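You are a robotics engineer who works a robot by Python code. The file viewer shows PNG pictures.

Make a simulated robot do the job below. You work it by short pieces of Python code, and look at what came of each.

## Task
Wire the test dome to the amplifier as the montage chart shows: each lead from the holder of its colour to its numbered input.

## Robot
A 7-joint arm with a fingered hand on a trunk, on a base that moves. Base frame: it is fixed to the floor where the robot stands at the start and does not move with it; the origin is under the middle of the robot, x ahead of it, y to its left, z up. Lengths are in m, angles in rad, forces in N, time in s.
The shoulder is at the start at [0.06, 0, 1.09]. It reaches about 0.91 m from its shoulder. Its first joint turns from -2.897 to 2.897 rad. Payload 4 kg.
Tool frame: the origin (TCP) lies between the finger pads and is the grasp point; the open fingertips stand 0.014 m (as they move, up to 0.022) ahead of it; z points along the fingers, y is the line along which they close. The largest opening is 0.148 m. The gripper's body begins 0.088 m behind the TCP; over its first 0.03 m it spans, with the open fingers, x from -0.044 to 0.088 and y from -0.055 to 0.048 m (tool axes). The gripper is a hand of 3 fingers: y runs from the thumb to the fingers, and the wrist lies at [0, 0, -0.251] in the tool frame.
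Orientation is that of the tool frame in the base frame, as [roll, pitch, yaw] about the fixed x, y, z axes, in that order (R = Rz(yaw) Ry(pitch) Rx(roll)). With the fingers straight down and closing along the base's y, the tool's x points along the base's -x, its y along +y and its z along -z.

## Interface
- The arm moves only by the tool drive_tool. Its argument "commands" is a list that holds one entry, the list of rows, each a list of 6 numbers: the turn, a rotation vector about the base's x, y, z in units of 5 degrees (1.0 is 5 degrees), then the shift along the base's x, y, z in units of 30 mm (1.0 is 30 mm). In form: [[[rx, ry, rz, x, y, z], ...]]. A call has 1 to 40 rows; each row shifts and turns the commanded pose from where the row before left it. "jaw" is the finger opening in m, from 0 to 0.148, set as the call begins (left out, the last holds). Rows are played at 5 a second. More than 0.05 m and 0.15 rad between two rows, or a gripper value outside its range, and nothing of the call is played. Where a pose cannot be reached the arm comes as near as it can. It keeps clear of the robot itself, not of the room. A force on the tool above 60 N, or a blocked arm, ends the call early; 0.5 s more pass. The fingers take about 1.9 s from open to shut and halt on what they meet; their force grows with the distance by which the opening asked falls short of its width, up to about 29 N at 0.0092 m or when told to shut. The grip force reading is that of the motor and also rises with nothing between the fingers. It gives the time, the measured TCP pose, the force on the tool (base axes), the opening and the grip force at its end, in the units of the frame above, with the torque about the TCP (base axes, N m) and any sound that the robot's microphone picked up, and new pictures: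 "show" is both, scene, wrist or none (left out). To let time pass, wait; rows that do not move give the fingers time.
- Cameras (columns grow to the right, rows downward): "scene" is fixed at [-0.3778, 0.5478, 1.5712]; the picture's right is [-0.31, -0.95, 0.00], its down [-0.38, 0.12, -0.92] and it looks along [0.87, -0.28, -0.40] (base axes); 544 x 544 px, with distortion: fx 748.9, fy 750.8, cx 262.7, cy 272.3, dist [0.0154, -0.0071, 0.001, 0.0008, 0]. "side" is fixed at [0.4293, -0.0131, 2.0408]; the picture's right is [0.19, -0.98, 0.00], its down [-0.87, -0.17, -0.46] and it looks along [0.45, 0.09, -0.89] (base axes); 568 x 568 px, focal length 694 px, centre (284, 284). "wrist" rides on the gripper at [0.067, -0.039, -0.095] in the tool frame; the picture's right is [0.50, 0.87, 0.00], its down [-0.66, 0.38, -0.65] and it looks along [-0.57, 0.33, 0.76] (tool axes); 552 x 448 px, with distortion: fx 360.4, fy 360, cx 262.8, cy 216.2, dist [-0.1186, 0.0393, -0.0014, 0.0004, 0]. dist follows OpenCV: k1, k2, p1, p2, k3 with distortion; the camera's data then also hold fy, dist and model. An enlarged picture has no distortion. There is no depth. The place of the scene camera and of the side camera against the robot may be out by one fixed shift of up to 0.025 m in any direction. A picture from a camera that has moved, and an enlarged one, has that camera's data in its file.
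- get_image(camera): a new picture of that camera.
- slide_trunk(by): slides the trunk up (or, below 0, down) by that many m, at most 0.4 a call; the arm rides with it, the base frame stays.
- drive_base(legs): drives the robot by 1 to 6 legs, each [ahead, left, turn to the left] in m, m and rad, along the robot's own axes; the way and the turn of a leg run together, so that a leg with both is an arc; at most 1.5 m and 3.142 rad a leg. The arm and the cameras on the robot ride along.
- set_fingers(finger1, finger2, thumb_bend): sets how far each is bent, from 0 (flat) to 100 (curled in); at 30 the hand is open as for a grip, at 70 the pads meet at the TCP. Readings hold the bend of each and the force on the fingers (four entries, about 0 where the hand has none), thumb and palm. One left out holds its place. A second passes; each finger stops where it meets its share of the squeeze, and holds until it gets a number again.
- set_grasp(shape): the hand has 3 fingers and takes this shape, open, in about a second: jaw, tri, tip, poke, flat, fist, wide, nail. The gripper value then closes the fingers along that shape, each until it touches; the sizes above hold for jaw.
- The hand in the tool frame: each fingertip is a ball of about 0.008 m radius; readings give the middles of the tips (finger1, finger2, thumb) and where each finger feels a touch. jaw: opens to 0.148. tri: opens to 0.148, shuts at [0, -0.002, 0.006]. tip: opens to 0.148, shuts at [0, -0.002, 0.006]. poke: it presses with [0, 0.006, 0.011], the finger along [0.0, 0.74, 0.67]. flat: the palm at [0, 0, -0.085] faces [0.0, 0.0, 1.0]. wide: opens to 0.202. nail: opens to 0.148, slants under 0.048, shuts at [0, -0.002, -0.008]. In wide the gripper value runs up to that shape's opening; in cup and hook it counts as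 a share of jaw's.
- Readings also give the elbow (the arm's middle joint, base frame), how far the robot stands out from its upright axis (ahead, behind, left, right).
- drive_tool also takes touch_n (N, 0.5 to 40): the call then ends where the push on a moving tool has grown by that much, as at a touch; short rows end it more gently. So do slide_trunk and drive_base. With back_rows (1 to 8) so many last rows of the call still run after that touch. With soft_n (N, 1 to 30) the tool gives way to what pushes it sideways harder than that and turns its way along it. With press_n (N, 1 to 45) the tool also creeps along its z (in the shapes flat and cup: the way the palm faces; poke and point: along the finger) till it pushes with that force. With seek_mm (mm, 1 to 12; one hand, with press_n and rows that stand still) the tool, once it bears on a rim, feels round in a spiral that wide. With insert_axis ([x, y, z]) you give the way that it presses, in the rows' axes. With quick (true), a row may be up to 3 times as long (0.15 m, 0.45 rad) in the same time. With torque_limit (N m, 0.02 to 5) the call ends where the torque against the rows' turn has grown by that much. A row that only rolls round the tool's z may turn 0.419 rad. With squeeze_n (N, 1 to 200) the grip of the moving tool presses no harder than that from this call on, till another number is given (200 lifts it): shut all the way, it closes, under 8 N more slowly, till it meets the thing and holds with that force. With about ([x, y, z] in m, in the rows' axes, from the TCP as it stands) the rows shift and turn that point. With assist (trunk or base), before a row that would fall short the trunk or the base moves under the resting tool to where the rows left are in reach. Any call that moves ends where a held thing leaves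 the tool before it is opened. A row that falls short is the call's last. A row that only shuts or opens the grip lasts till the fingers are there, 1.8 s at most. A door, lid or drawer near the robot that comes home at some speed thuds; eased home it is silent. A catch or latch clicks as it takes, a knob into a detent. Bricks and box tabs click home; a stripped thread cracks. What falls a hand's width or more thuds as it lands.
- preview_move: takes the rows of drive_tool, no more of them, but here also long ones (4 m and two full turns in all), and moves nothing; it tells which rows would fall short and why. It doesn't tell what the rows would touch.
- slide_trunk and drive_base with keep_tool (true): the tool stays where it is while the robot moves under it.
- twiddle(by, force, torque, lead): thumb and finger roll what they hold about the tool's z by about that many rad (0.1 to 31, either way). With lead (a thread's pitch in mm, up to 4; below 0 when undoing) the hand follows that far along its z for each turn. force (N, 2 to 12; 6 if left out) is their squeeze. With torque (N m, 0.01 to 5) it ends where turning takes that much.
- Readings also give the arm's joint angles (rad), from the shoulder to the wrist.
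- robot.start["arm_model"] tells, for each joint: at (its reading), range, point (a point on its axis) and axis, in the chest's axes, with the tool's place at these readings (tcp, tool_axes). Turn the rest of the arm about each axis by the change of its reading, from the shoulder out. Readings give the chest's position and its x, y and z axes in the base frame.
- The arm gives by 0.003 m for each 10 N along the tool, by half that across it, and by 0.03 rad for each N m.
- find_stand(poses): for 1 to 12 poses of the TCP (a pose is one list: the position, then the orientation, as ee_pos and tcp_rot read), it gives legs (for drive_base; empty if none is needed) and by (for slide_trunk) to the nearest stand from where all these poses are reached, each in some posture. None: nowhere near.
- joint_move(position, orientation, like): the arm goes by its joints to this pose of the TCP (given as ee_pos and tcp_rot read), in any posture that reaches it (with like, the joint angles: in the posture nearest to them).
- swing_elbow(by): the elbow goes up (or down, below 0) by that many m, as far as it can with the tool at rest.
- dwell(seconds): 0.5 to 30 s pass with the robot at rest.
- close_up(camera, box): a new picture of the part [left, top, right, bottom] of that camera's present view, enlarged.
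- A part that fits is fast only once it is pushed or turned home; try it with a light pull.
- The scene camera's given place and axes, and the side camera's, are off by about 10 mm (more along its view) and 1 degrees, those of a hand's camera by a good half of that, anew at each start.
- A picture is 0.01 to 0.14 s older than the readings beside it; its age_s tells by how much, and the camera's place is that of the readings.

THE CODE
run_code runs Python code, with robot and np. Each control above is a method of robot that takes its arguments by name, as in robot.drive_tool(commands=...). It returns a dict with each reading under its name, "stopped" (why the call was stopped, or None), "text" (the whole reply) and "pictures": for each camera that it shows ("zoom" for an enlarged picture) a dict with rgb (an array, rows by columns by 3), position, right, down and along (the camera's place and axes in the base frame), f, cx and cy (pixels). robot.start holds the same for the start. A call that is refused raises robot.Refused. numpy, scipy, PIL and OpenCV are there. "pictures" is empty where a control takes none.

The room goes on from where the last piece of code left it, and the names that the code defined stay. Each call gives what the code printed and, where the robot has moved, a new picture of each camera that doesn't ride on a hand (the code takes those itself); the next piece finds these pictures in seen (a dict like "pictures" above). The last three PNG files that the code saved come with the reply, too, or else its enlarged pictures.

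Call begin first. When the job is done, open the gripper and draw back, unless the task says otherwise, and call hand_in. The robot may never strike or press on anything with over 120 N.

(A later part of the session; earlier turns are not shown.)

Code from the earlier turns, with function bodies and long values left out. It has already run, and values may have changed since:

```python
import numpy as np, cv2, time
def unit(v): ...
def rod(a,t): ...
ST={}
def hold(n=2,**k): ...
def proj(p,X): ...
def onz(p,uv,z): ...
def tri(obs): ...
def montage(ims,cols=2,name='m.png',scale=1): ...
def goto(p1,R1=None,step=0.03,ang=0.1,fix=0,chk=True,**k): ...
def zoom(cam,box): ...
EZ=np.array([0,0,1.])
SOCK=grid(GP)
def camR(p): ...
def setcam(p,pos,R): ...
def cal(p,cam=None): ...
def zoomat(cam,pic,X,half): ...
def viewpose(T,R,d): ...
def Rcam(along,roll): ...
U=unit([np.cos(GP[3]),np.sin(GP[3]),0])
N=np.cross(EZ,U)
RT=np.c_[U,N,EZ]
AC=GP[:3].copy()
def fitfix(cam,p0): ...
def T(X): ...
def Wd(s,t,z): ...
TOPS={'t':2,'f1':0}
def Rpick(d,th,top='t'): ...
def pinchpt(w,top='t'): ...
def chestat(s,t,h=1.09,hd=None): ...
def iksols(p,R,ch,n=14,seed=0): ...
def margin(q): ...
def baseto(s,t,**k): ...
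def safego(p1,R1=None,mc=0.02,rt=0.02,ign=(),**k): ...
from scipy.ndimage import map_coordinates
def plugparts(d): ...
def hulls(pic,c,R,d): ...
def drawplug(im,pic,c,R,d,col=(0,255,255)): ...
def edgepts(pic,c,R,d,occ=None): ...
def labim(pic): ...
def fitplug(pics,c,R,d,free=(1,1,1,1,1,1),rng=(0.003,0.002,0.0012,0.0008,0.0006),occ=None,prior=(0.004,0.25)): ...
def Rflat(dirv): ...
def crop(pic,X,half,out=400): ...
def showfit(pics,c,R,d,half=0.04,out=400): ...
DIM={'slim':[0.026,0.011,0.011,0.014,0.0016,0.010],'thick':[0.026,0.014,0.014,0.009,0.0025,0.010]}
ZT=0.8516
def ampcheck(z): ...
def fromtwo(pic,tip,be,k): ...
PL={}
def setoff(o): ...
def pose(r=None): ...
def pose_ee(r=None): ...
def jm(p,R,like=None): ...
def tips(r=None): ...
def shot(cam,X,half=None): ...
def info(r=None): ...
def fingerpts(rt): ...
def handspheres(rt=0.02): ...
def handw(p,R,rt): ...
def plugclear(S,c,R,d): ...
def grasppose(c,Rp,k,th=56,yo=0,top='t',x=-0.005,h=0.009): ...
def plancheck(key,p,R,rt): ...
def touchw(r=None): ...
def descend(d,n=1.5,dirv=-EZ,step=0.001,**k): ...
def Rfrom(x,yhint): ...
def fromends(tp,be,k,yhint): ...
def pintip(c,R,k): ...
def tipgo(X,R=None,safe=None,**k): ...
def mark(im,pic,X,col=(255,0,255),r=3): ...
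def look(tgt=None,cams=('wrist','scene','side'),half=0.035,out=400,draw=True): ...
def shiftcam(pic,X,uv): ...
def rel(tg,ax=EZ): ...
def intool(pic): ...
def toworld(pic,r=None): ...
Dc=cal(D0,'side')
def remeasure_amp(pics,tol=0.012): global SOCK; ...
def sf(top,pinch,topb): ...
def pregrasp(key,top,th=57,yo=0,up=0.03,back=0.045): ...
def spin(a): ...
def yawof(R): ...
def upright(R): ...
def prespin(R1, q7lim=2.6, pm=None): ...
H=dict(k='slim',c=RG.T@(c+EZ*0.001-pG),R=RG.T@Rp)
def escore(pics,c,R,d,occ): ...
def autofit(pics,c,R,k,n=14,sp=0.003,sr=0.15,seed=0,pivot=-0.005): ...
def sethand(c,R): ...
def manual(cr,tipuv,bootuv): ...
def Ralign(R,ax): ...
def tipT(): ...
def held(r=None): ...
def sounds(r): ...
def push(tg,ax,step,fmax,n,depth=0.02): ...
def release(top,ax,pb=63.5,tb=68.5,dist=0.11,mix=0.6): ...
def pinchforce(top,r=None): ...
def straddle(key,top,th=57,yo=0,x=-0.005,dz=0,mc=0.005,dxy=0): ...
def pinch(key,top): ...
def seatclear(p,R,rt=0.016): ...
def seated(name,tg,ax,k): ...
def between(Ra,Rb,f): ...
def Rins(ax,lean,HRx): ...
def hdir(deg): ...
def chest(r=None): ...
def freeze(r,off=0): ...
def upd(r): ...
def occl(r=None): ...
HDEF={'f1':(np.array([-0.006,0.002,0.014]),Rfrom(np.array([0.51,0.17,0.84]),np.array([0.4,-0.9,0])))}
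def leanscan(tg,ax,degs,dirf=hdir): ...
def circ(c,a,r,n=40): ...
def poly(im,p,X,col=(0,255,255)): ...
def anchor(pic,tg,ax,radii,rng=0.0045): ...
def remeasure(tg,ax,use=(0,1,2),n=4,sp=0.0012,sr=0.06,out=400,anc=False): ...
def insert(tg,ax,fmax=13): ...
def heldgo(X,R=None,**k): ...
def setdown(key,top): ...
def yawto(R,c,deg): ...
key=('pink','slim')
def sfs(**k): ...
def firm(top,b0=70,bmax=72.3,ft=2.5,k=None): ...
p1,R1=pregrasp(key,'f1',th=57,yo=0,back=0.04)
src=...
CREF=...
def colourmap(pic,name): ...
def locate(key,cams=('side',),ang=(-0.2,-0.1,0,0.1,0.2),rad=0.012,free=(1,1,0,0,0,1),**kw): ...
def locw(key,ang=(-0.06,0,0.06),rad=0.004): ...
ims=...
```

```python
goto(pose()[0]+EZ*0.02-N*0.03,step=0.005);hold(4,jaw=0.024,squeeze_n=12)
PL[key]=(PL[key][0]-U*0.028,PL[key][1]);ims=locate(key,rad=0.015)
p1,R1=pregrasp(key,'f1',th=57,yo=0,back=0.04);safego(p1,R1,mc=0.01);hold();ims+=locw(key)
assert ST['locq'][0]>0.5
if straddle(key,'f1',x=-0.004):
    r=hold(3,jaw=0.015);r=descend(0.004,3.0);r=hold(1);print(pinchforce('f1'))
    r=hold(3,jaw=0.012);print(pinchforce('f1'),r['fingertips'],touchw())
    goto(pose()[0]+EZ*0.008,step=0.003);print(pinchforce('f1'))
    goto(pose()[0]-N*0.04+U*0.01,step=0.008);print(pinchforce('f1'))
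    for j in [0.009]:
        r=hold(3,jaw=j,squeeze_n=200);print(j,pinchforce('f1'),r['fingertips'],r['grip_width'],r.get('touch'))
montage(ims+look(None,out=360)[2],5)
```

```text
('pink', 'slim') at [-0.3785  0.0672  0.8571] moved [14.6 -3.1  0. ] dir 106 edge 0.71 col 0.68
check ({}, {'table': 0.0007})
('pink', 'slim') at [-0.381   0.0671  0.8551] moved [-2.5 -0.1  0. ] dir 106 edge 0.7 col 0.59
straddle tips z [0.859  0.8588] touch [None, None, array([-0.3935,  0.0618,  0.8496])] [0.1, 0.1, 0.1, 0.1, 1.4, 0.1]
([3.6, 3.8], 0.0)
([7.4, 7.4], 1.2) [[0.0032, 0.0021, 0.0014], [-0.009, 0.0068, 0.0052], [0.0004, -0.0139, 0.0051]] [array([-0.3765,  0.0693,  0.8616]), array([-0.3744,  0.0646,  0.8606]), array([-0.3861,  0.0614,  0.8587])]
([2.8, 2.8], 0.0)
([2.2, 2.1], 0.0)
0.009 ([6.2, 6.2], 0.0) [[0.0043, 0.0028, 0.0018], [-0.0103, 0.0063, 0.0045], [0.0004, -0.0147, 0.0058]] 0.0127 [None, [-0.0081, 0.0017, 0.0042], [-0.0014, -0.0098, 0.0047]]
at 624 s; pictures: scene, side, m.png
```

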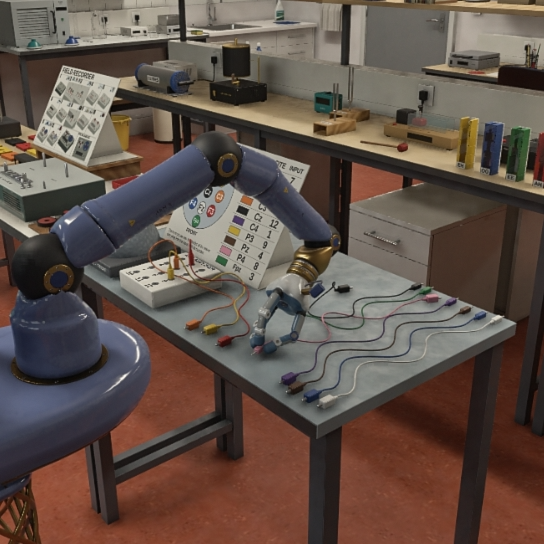

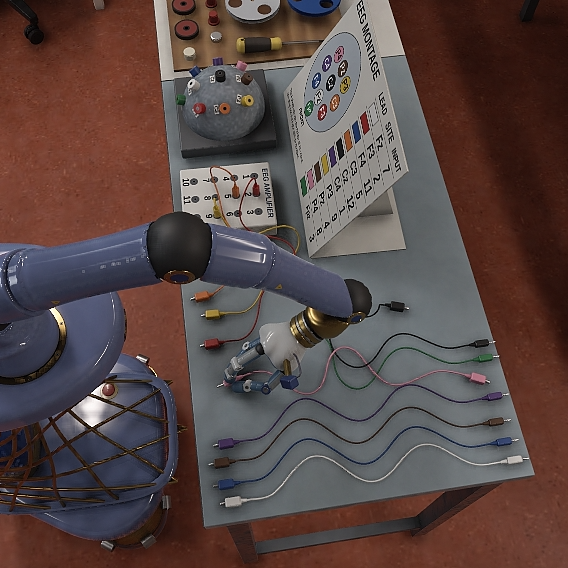

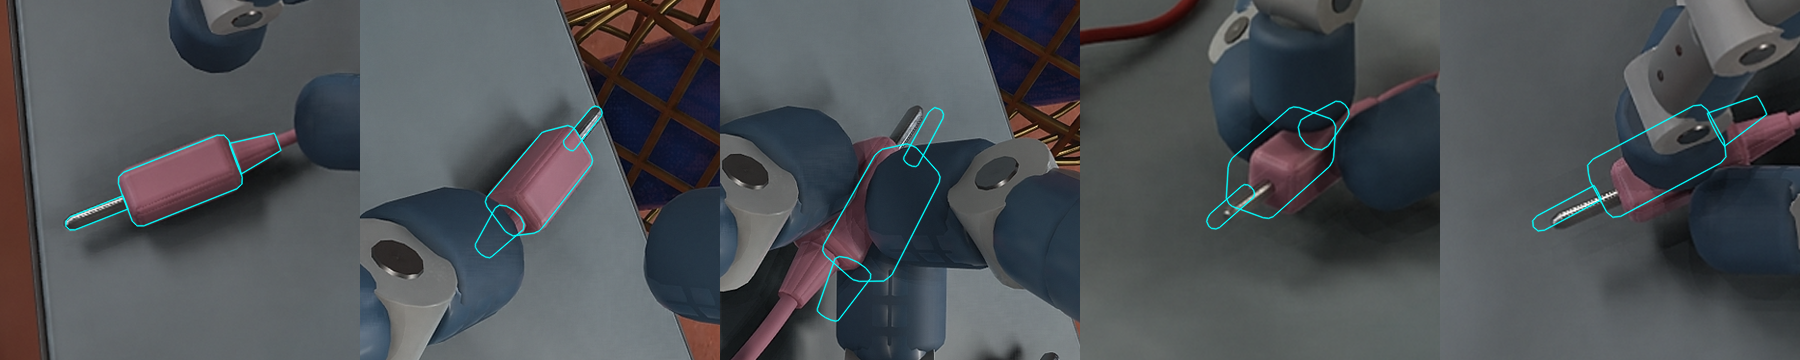

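```python
r=hold(3,jaw=0.0055);print(pinchforce('f1'),r['fingertips'],r['grip_width'],r.get('touch'))
for i in range(3):
    r=hold(5);print(pinchforce('f1'),r['fingertips'],r['grip_width'])
r=goto(pose()[0]+EZ*0.01,step=0.005);r=hold(2);print(pinchforce('f1'),r['fingertips'],r['grip_width'],r.get('touch'))
montage(look(None,out=400)[2],3)
```

```text
([12.0, 11.9], 4.2) [[0.0006, 0.0, 0.0008], [-0.0103, 0.0063, 0.0045], [-0.0002, -0.0136, 0.0067]] 0.011 [[-0.0044, 0.0011, 0.0077], [-0.007, 0.002, 0.0047], [-0.0022, -0.0094, 0.0052]]
([12.7, 12.5], 3.6) [[0.0003, 0.0001, 0.0005], [-0.01, 0.0054, 0.0046], [-0.0002, -0.0136, 0.0067]] 0.0108
([14.7, 14.5], 2.8) [[0.0011, 0.0014, 0.0014], [-0.01, 0.0054, 0.0046], [0.0009, -0.0134, 0.0055]] 0.011
([18.9, 18.7], 5.0) [[0.0011, 0.0014, 0.0014], [-0.01, 0.0054, 0.0046], [0.0009, -0.0134, 0.0055]] 0.0116
([19.0, 19.0], 4.7) [[0.0011, 0.0014, 0.0014], [-0.01, 0.0054, 0.0046], [0.0009, -0.0134, 0.0055]] 0.0113 [[-0.0037, 0.001, 0.0071], [-0.0069, 0.0022, 0.0044], [-0.0029, -0.0092, 0.0053]]
at 630 s; pictures: scene, side, m.png
```

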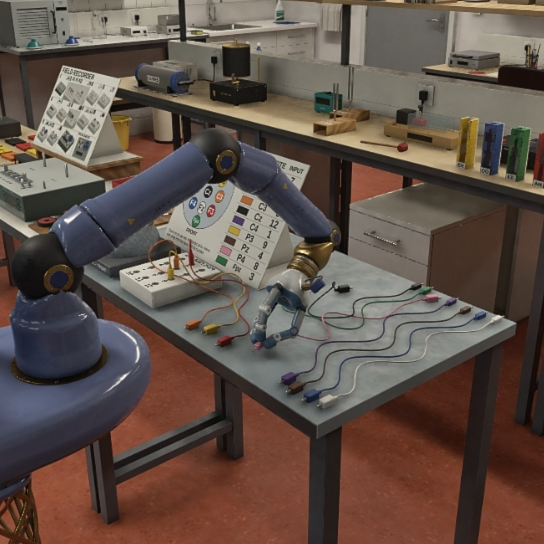

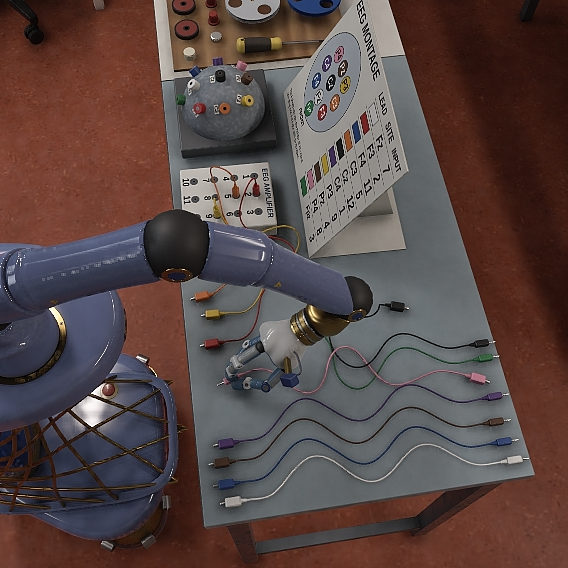

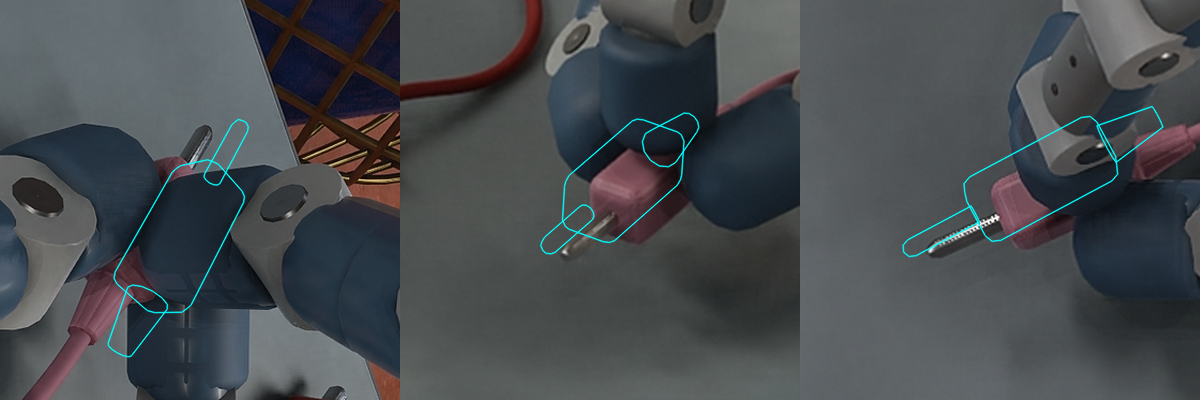

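```python
r=hold(6,squeeze_n=14);print(pinchforce('f1'),r['fingertips'],r['grip_width'])
p,R=pose();H['c']=np.array([-0.008,-0.003,0.010]);H['R']=Rfrom(np.array([0.45,0.27,0.85]),np.array([0.5,-0.87,0]))
R2=Rins(EZ,hdir(60),H['R'])
safego(Wd(-0.38,-0.04,0.99),between(R,R2,0.35),step=0.015)
safego(Wd(-0.38,-0.12,1.10),between(R,R2,0.7),step=0.015);hold(2);info();print(pinchforce('f1'))
montage([zoom('scene',[230,200,500,470])])
```

```text
([16.0, 16.1], 0.8) [[0.0015, 0.0013, 0.0008], [-0.0101, 0.0069, 0.0036], [0.0009, -0.0134, 0.0055]] 0.0117
T [-0.3814 -0.1208  1.1009] F [ 0.1032 -0.541  -0.25  ] ff [1.3, 15.8, 0.0, 0.1, 16.0, 0.0] gw 0.011 gf 13.9 q [ 0.14  0.42  0.    1.38 -0.17  1.27 -1.9 ] []
([15.8, 16.0], 1.3)
at 637 s; pictures: scene, side, m.png
```

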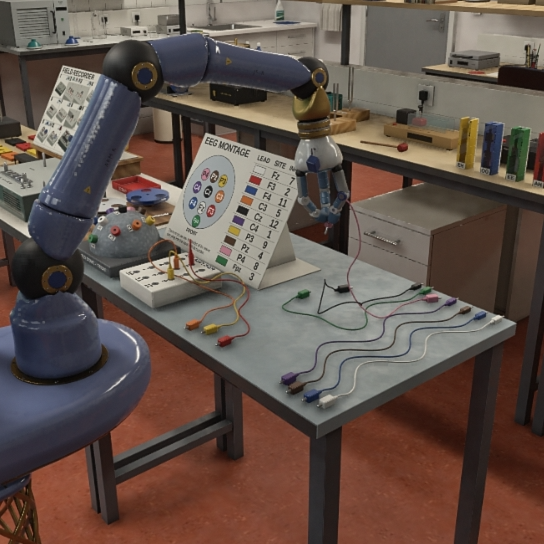

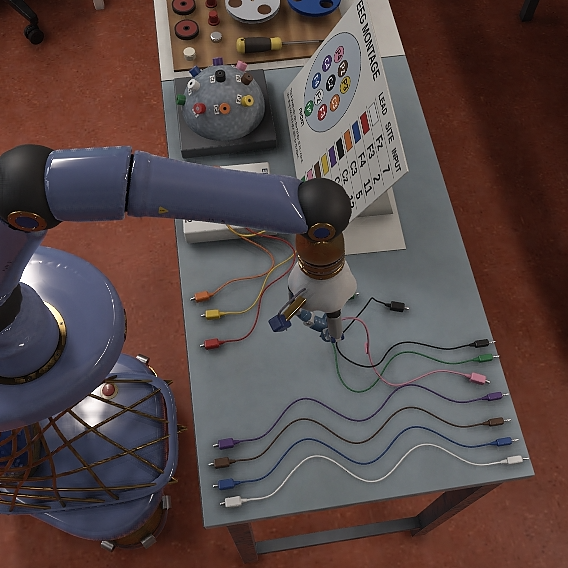

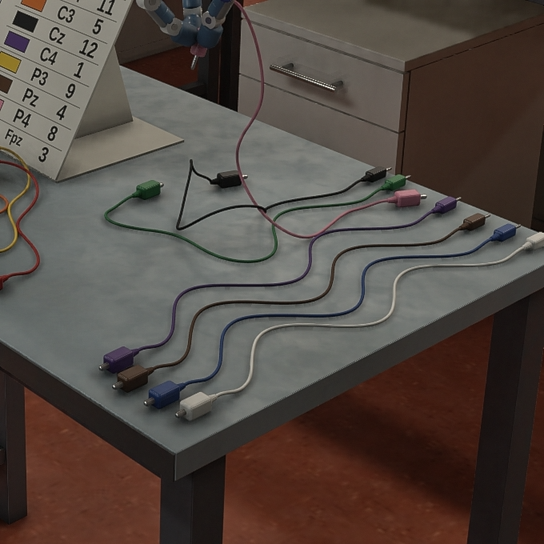

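```python
R3=Rins(EZ,hdir(75),H['R'])
safego(Wd(-0.37,-0.14,1.22),R3,step=0.01);hold(2);info()
a=zoom('scene',[250,180,480,410])
safego(Wd(-0.37,-0.10,1.31),R3,step=0.008);hold(4);info();print(pinchforce('f1'))
montage([a,zoom('scene',[250,180,480,410])])
```

```text
T [-0.3691 -0.14    1.22  ] F [-0.202   0.1838 -0.46  ] ff [1.2, 15.8, 0.0, 0.0, 16.1, 0.0] gw 0.011 gf 13.9 q [ 0.18  0.11  0.03  1.54 -0.08  0.94 -1.97] []
T [-0.3687 -0.0998  1.3097] F [-0.2461  0.2725 -0.28  ] ff [1.2, 15.8, 0.0, 0.0, 16.0, 0.1] gw 0.011 gf 14.0 q [ 0.19  0.03  0.02  1.35 -0.05  1.21 -2.01] []
([15.8, 16.0], 1.2)
at 645 s; pictures: scene, side, m.png
```

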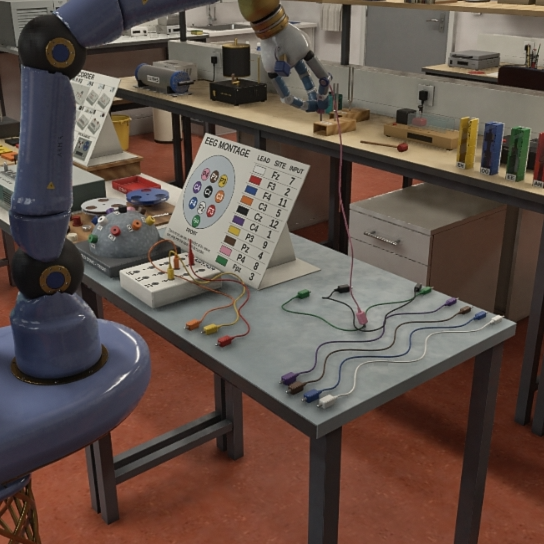

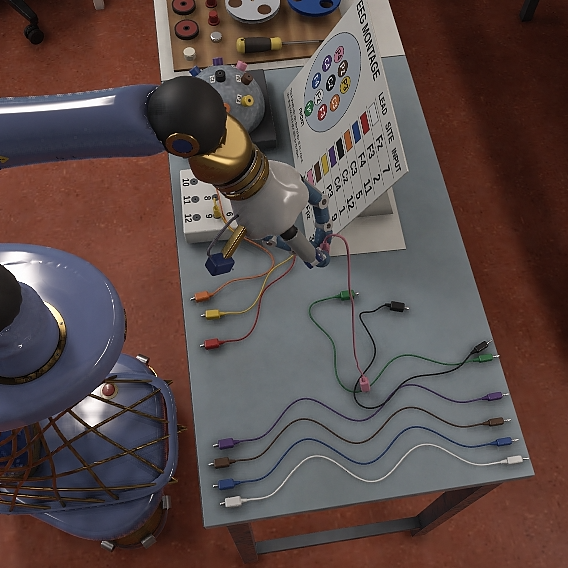

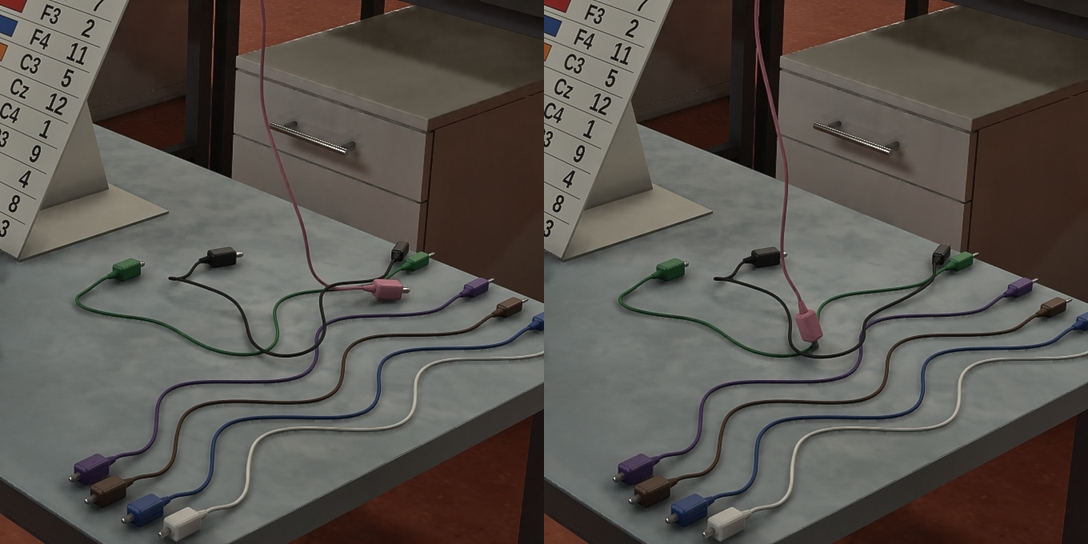

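```python
safego(Wd(-0.37,-0.10,1.355),R3,step=0.008);hold(5)
R4=Rins(EZ,hdir(40),H['R'])
safego(Wd(-0.335,0.02,1.355),R4,step=0.006,ang=0.04);r=upd(robot.dwell(seconds=4));info()
a=zoom('scene',[180,200,410,430]);b=zoom('side',[170,250,400,480])
montage([a,b])
```

```text
T [-0.335   0.0194  1.3546] F [-0.0947  0.0951 -0.15  ] ff [1.7, 15.7, 0.0, 0.0, 15.8, 0.0] gw 0.011 gf 14.2 q [ 0.09 -0.16  0.19  1.4  -0.42  1.57 -1.21] []
at 659 s; pictures: scene, side, m.png
```

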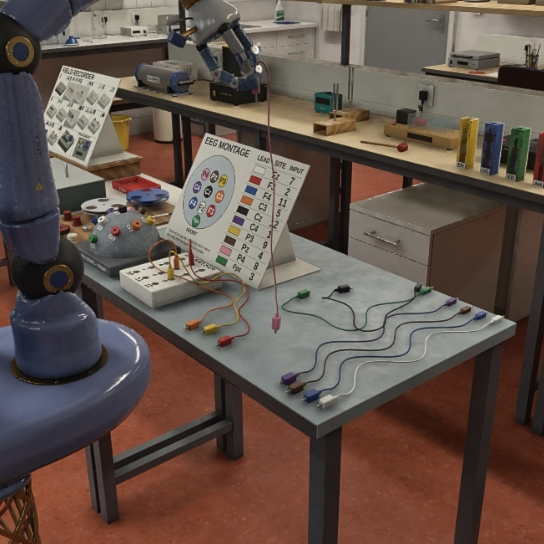

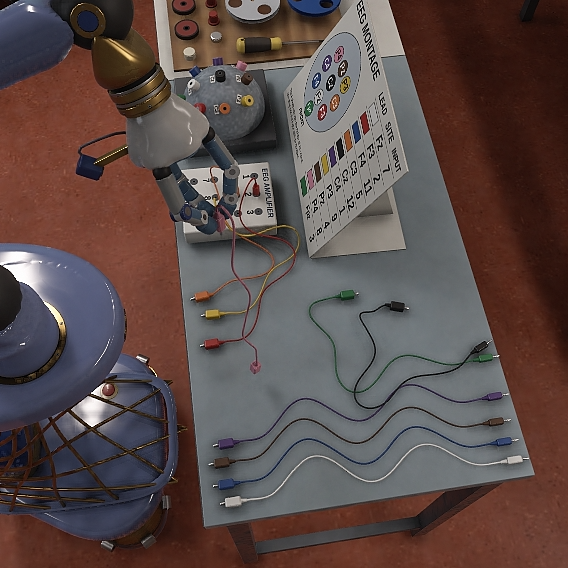

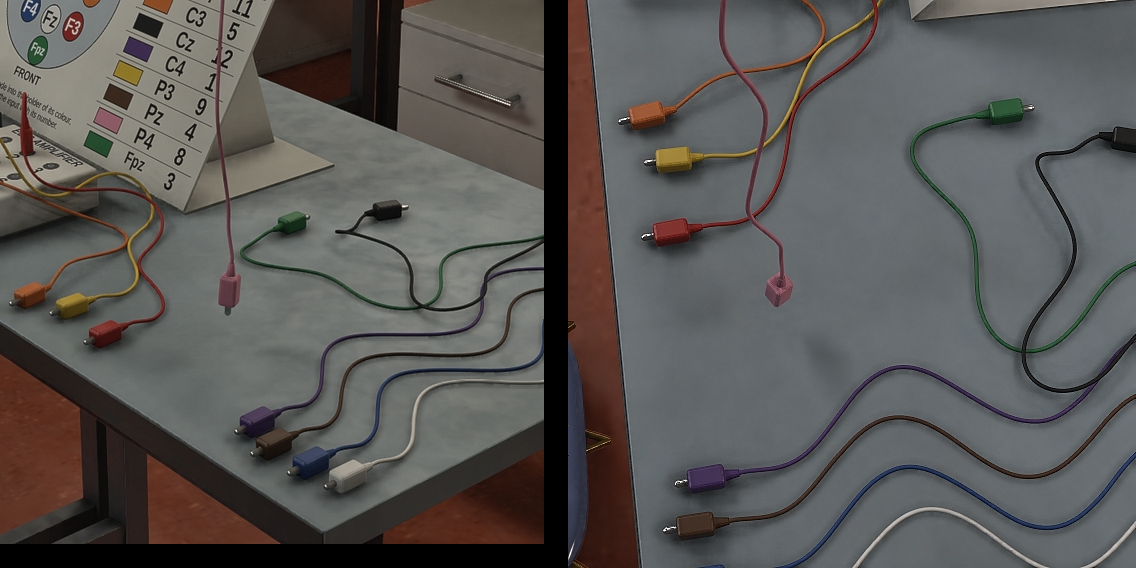

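```python
print(T(tri([(cal(a),(228,313)),(cal(b),(208,303))])[0]))
safego(Wd(-0.33,0.02,1.315),R4,step=0.006)
for X in [(-0.27,0.025,1.275),(-0.19,0.035,1.19),(-0.12,0.05,1.08),(-0.10,0.06,1.01)]:safego(Wd(*X),R4,step=0.012)
hold(3);info();print(pinchforce('f1'))
tg=SOCK[7];ax=EZ
ims=remeasure(tg,ax,n=12,sp=0.003,sr=0.12);leanscan(tg,ax,[0,15,30,45,60])
montage(ims,3)
```

```text
[-0.3652 -0.0146  0.8845]
T [-0.0991  0.0603  1.0095] F [-0.1484  0.1236 -0.27  ] ff [1.0, 15.3, 0.0, 0.0, 15.2, 0.0] gw 0.0114 gf 14.1 q [-0.27  0.24  0.66  2.12 -0.77  1.12  0.14] []
([15.3, 15.2], 1.0)
hand c [-0.0074 -0.0003  0.0107] x [0.4283 0.2102 0.8788] alpha 28.5
fit (0.67, 0.92) rel (array([-105.8,   26.7,   80.9]), 80.9, 3.8)
0 seat 0.0039 ik 0.000 [-0.53  0.83  0.5   1.47 -0.64  1.42  0.77] {'amp': -0.0}
15 seat 0.0059 ik 0.000 [-0.53  0.78  0.54  1.59 -0.75  1.34  0.64] {'amp': -0.0}
30 seat 0.0092 ik 0.000 [-0.51  0.71  0.57  1.73 -0.86  1.23  0.51] {'amp': -0.0}
45 seat 0.0137 ik 0.000 [-0.48  0.64  0.6   1.87 -0.97  1.11  0.39] {'amp': -0.0}
60 seat 0.0087 ik 0.000 [-0.44  0.57  0.62  2.   -1.08  0.97  0.26] {'amp': -0.0}
at 671 s; pictures: scene, side, m.png
```

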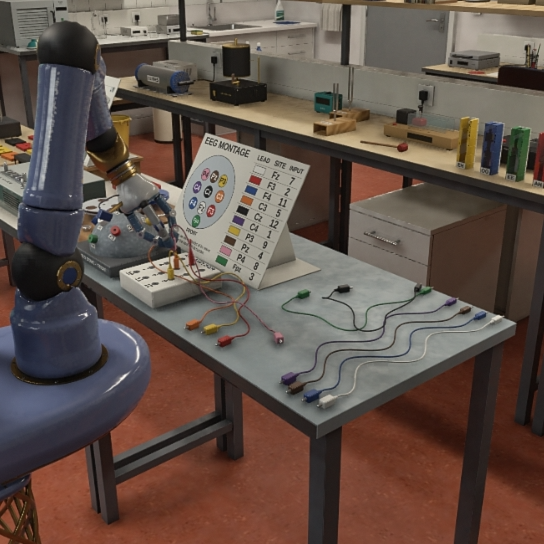

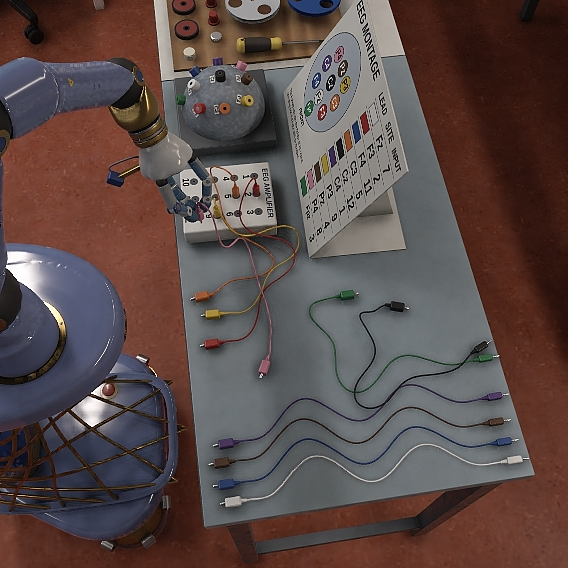

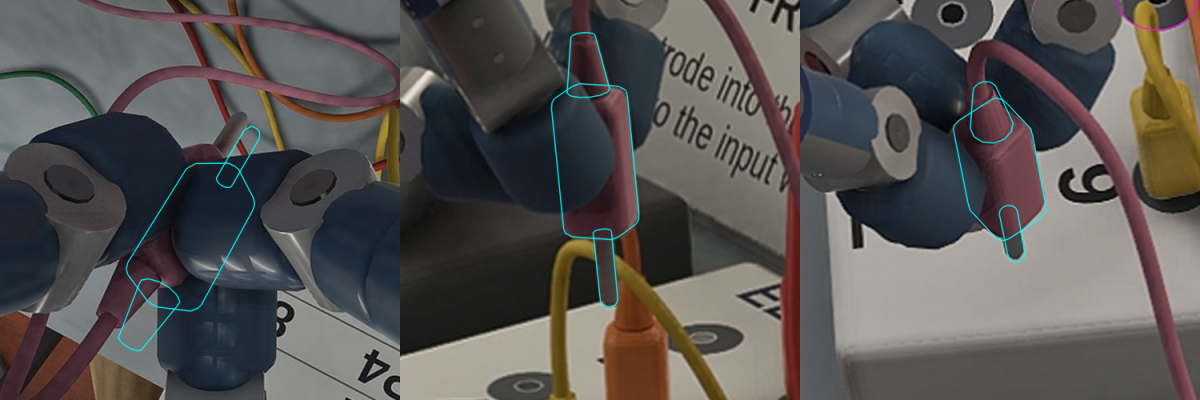

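```python
PL['pink','thick']=(onz(Dc,(264,367),ZT+0.007),Rflat(-U))
R4=Rins(ax,hdir(38),H['R'])
tipgo(tg+ax*0.06+N*0.05,R4,safe=0.012);tipgo(tg+ax*0.02+N*0.025+U*0.005,R4,step=0.01);tipgo(tg+ax*0.007,R4,fix=1,step=0.006);hold(2);info()
montage(remeasure(tg,ax,out=500,anc=True,n=6,sp=0.002),3)
```

```text
T [0.0064 0.0334 0.9355] F [-0.0216  0.2499  0.36  ] ff [0.6, 5.1, 0.1, 0.0, 5.3, 0.1] gw 0.0065 gf 3.7 q [-0.5   0.63  0.58  1.79 -0.87  1.19  0.4 ] []
anchor [([-0.5, -1.4], 0.81, 60), ([0.1, 0.3], 0.87, 60), ([0.1, 0.1], 0.74, 60)]
hand c [-0.0068 -0.0019  0.0126] x [0.4496 0.136  0.8828] alpha 28.0
fit (0.78, 0.94) rel (array([-2.6,  3. ,  4.9]), 4.9, 4.6)
at 678 s; pictures: scene, side, m.png
```

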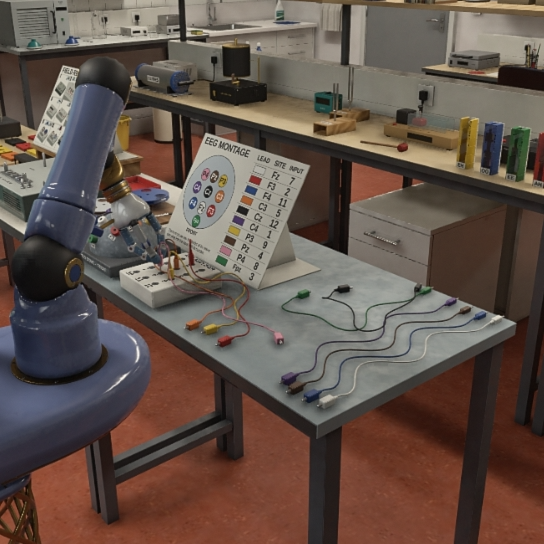

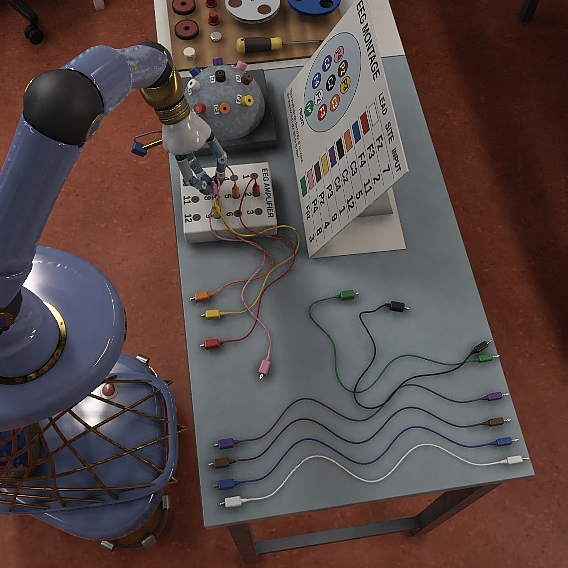

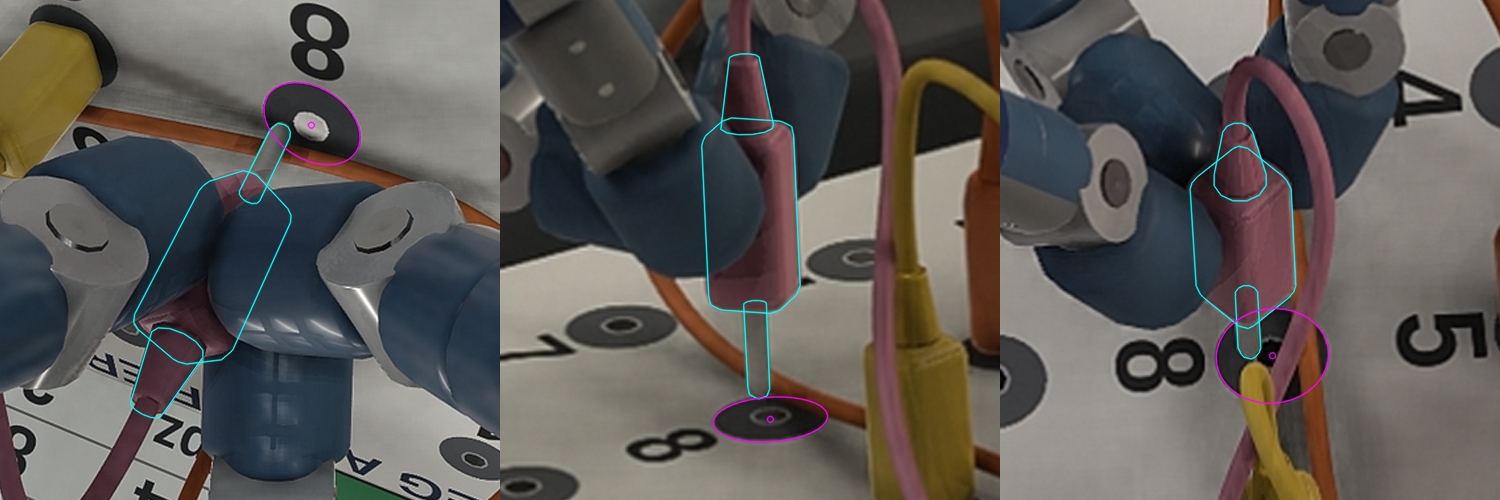

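```python
R4=Ralign(pose()[1],ax)
tipgo(tg+ax*0.0012+N*0.002,R4,step=0.002,fix=1);print(rel(tg,ax))
r=descend(0.016,2.0,dirv=-N);print(r['stopped'],rel(tg,ax),pinchforce('f1'))
tipgo(tg+ax*0.005,R4,step=0.003,fix=1);hold(2);info()
montage(remeasure(tg,ax,out=500,anc=True),3)
```

```text
(array([0.3, 1.7, 1.1]), 1.1, 0.2)
None (array([  0.5, -13.9,   1.9]), 1.9, 0.2) ([2.8, 2.9], 0.1)
T [0.0081 0.0319 0.9353] F [ 0.0313 -0.1582 -0.49  ] ff [0.0, 2.8, 0.1, 0.1, 2.8, 0.1] gw 0.0054 gf 0.5 q [-0.51  0.6   0.56  1.85 -0.9   1.12  0.47] []
anchor [([-0.2, -0.9], 0.95, 60), ([0.3, 0.1], 0.99, 60), ([0.1, 0.1], 0.85, 56)]
hand c [-0.0072 -0.003   0.0135] x [0.4335 0.1504 0.8885] alpha 27.3
fit (0.67, 0.91) rel (array([-0.3, -0.9,  4.1]), 4.1, 1.1)
at 685 s; pictures: scene, side, m.png
```

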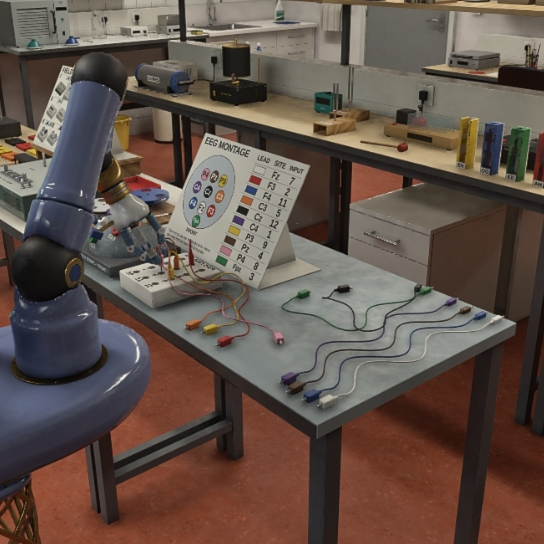

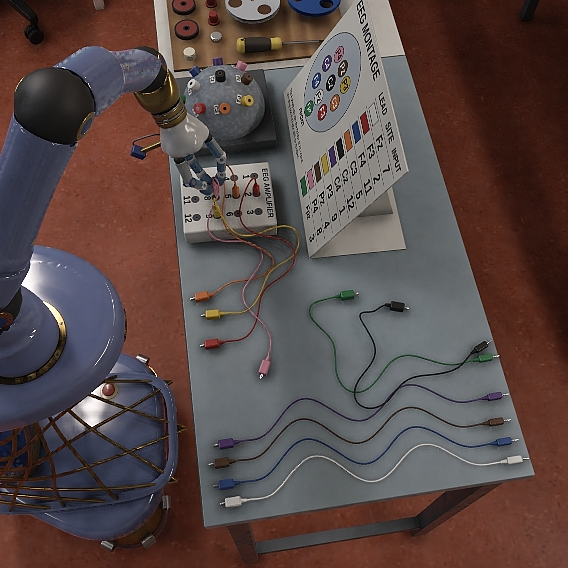

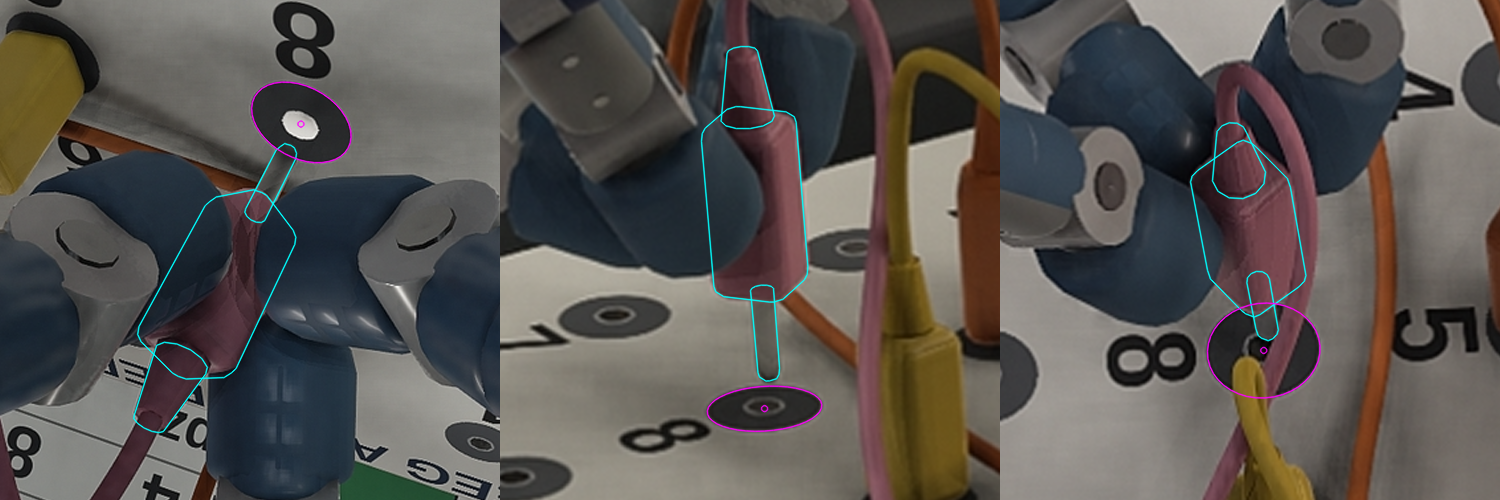

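```python
tipgo(tg+ax*0.002,Ralign(pose()[1],ax),fix=1,step=0.002);print(rel(tg,ax))
for i in range(3):
    push(tg,ax,0.002,3,1)
    if rel(tg,ax)[1]<-2.5:break
r=hold(4,jaw=0.0,squeeze_n=13);print(pinchforce('f1'),r['fingertips'],r['grip_width'],r['wrist_force'])
r=hold(5);print(pinchforce('f1'),r['fingertips'],r['grip_width'],r['wrist_force'],r.get('touch'))
montage(look(tg,out=450)[2],3)
```

```text
(array([ 0.4, -0.4,  1.9]), 1.9, 0.2)
(array([1.6, 0.6, 0.1]), 0.1, 0.2) Fax 0.4 lat 1.4 0.1 2.9 2.7  
(array([ 0.6,  0.8, -1.7]), -1.7, 0.2) Fax 0.5 lat 1.1 0.0 2.8 2.8  
(array([ 1.1, -0.3, -4.5]), -4.5, 0.1) Fax 1.9 lat 1.8 0.0 2.8 3.3  
([9.0, 10.5], 3.6) [[0.0025, 0.0016, 0.0025], [-0.0085, 0.0105, 0.0057], [-0.0007, -0.0121, 0.0059]] 0.0046 [-0.7, 0.4, 0.8]
([9.1, 10.5], 3.7) [[0.0025, 0.0016, 0.0025], [-0.0085, 0.0105, 0.0057], [-0.0007, -0.0121, 0.0059]] 0.0046 [-1.0, 0.2, 0.9] [[-0.0029, 0.0004, 0.0058], [-0.0067, 0.0048, 0.006], [-0.0023, -0.0068, 0.008]]
at 692 s; pictures: scene, side, m.png
```

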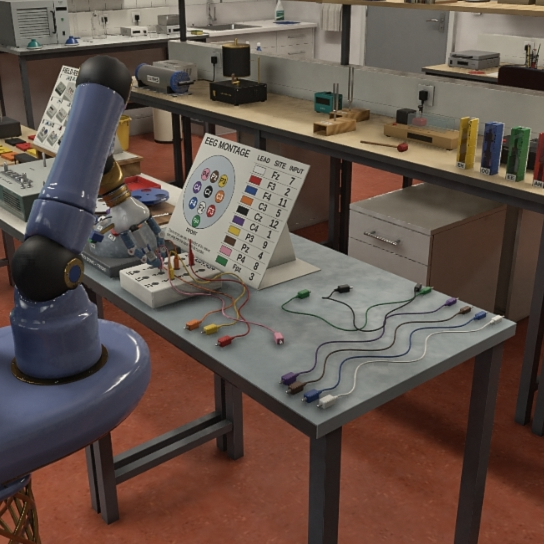

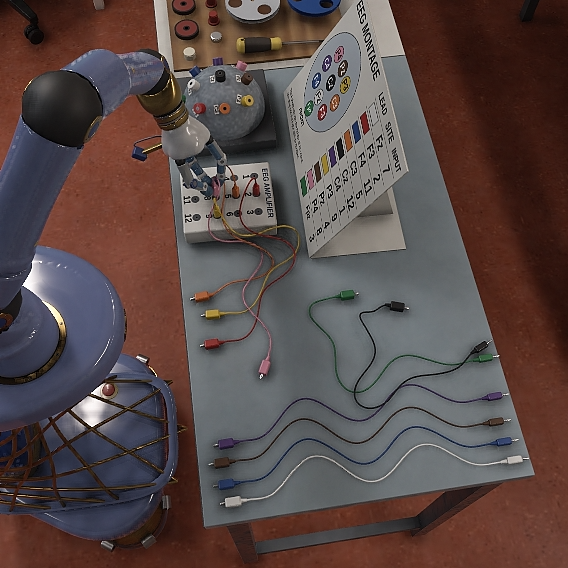

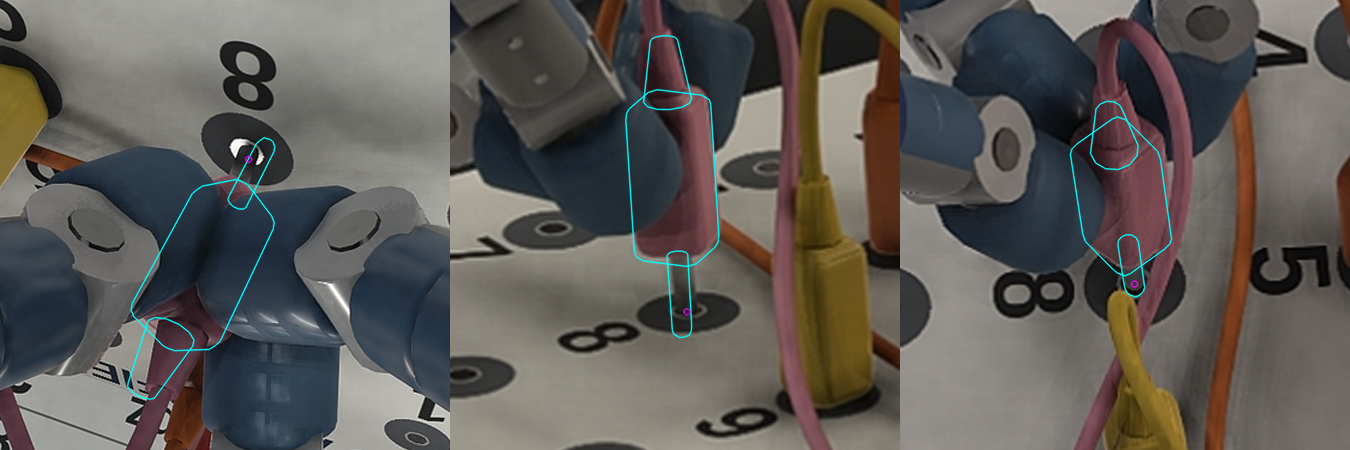

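```python
src='''
def release(top,ax,pb=63.5,tb=68.5,dist=0.11,mix=0.6):
    p,R=pose();f=np.array(ST['r']['wrist_force'])@ax
    if f>2:goto(p+ax*min(0.0015,f*0.00022),R)
    if H['k']=='thick':pb-=1;tb-=1.5
    r=sf(top,pb,tb);r=hold(1);print('opened',RT.T@np.array(r['wrist_force']),r['finger forces'])
    d=unit(ax*(1-mix)-R[:,2]*mix);p0=pose()[0]
    for i in range(2):
        r=descend(0.025-(pose()[0]-p0)@d,4,dirv=d,step=0.003);print('up',r['stopped'],RT.T@np.array(r['wrist_force']),sounds(r))
        if not (r['stopped'] and 'left the tool' in r['stopped']):break
    if r['stopped']:return False
    hold(1,jaw=0.03)
    r=descend(dist-0.025,4,dirv=d,step=0.005);print('up',r['stopped'],RT.T@np.array(r['wrist_force']),sounds(r))
    return not r['stopped']
def overview(X=None,n=420):
    X=AC+EZ*0.03-U*0.02 if X is None else X
    return [cv2.resize(s_['rgb'],(n,n),interpolation=cv2.INTER_AREA) for s_ in (shot('scene',X,65),shot('side',X,70))]
'''
exec(src);open('lib4.py','a').write(src)
ok=push(tg,ax,0.002,13,10,depth=0.019);print(ok)
ims=look(tg,out=420)[2]
if ok:
    release('f1',ax);seated('pink',tg,ax,'slim');del PL['pink','slim'];ims+=overview()
montage(ims,3)
```

```text
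(array([ 1. , -0.8, -5.7]), -5.7, 0.2) Fax 4.8 lat 1.6 8.4 12.0 14.2  
(array([ 2.3,  0.6, -6.6]), -6.6, 0.2) Fax 6.5 lat 1.5 9.0 12.8 15.2  
(array([ 1.3, -0.1, -8.5]), -8.5, 0.2) Fax 6.0 lat 1.9 8.9 12.9 15.4  
(array([  1. ,  -0.4, -12.4]), -12.4, 0.3) Fax 0.3 lat 1.4 0.0 3.2 0.9  
(array([  1.1,  -0.2, -14.2]), -14.2, 0.2) Fax 1.9 lat 3.9 0.0 0.0 0.1  
(array([  2.6,   0.4, -15.8]), -15.8, 0.3) Fax 2.0 lat 3.1 0.0 0.0 0.1  
(array([  2. ,   0.7, -18.2]), -18.2, 0.3) Fax 2.4 lat 4.2 0.0 0.1 0.0  
(array([  1.9,   0.1, -19.1]), -19.1, 0.3) Fax 3.1 lat 4.9 0.0 0.0 6.7  
False
at 700 s; pictures: scene, side, m.png
```

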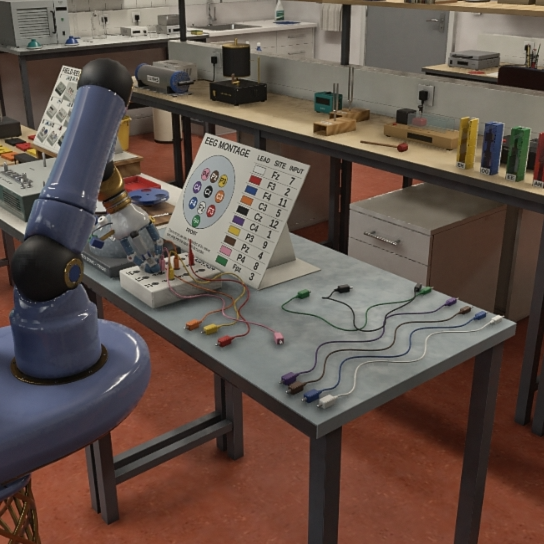

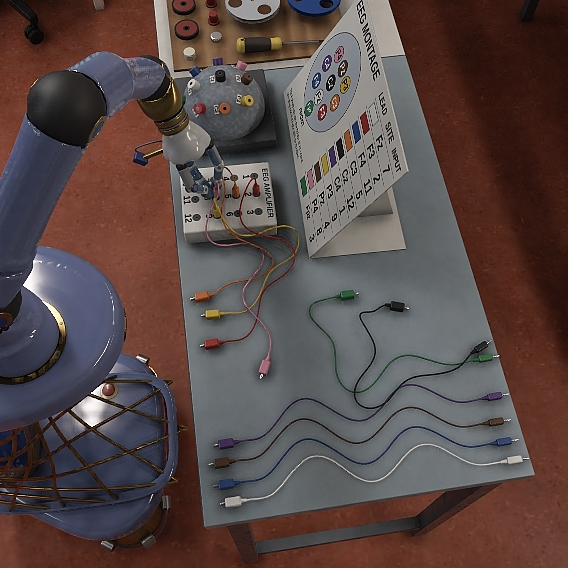

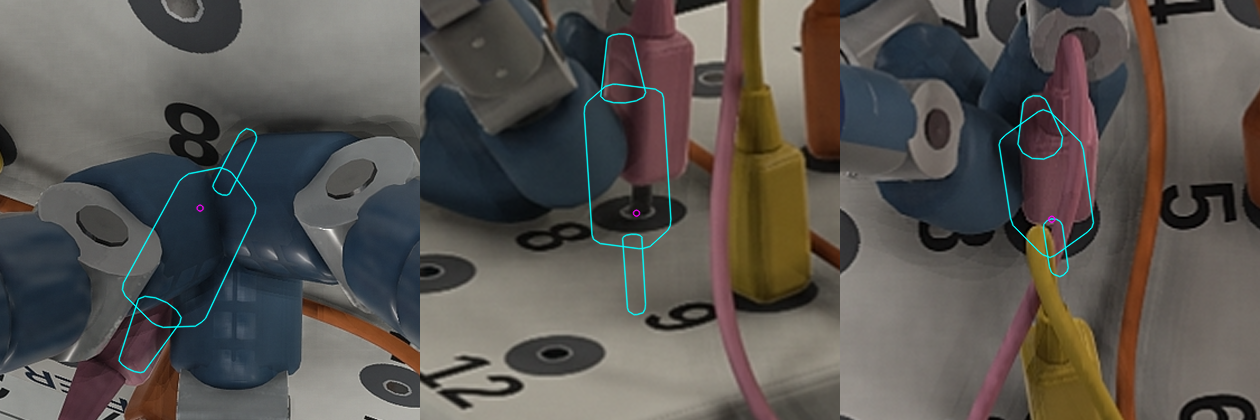

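```python
p,R=pose();goto(p+EZ*0.006+hdir(38)*0.006,R,step=0.002);goto(pose()[0]+EZ*0.008,R,step=0.003)
hold(4,jaw=0.024);info()
X=tg+EZ*0.018
pics=[shot(cm,X) for cm in ('wrist','scene','side')];cr=[crop(p_,X,0.035,500) for p_ in pics]
a=[anchor(o,tg,ax,(0.008,)) for o in cr];cr=[x[0] for x in a];print([x[1] for x in a])
c0=tg+EZ*0.020;R0=held()[1]
c1,R1,q=autofit(cr,c0,R0,'slim',n=12,sp=0.002,sr=0.15,pivot=0.02);print(q,RT.T@R1,T(pintip(c1,R1,'slim'))-T(tg))
montage(showfit(cr,c1,R1,DIM['slim'],0.033,450),3)
```

```text
STOP: stopped in row 5: the held thing left the tool; the commanded pose is now the measured one
T [0.0129 0.0357 0.9246] F [-0.0286 -0.0537 -0.13  ] ff [0.0, 0.0, 0.1, 0.1, 0.1, 0.0] gw 0.0227 gf 0.1 q [-0.5   0.63  0.58  1.84 -0.91  1.12  0.47] []
[([-0.9, -1.9], 0.99, 40), ([0.4, 0.0], 0.95, 60), ([0.1, 0.1], 0.8, 47)]
(0.74, 0.9) [[ 0.0441 -0.1191  0.9919]
 [ 0.0446  0.9921  0.1171]
 [-0.998   0.0391  0.0491]] [ 0.0005 -0.0001 -0.007 ]
at 704 s; pictures: scene, side, m.png
```

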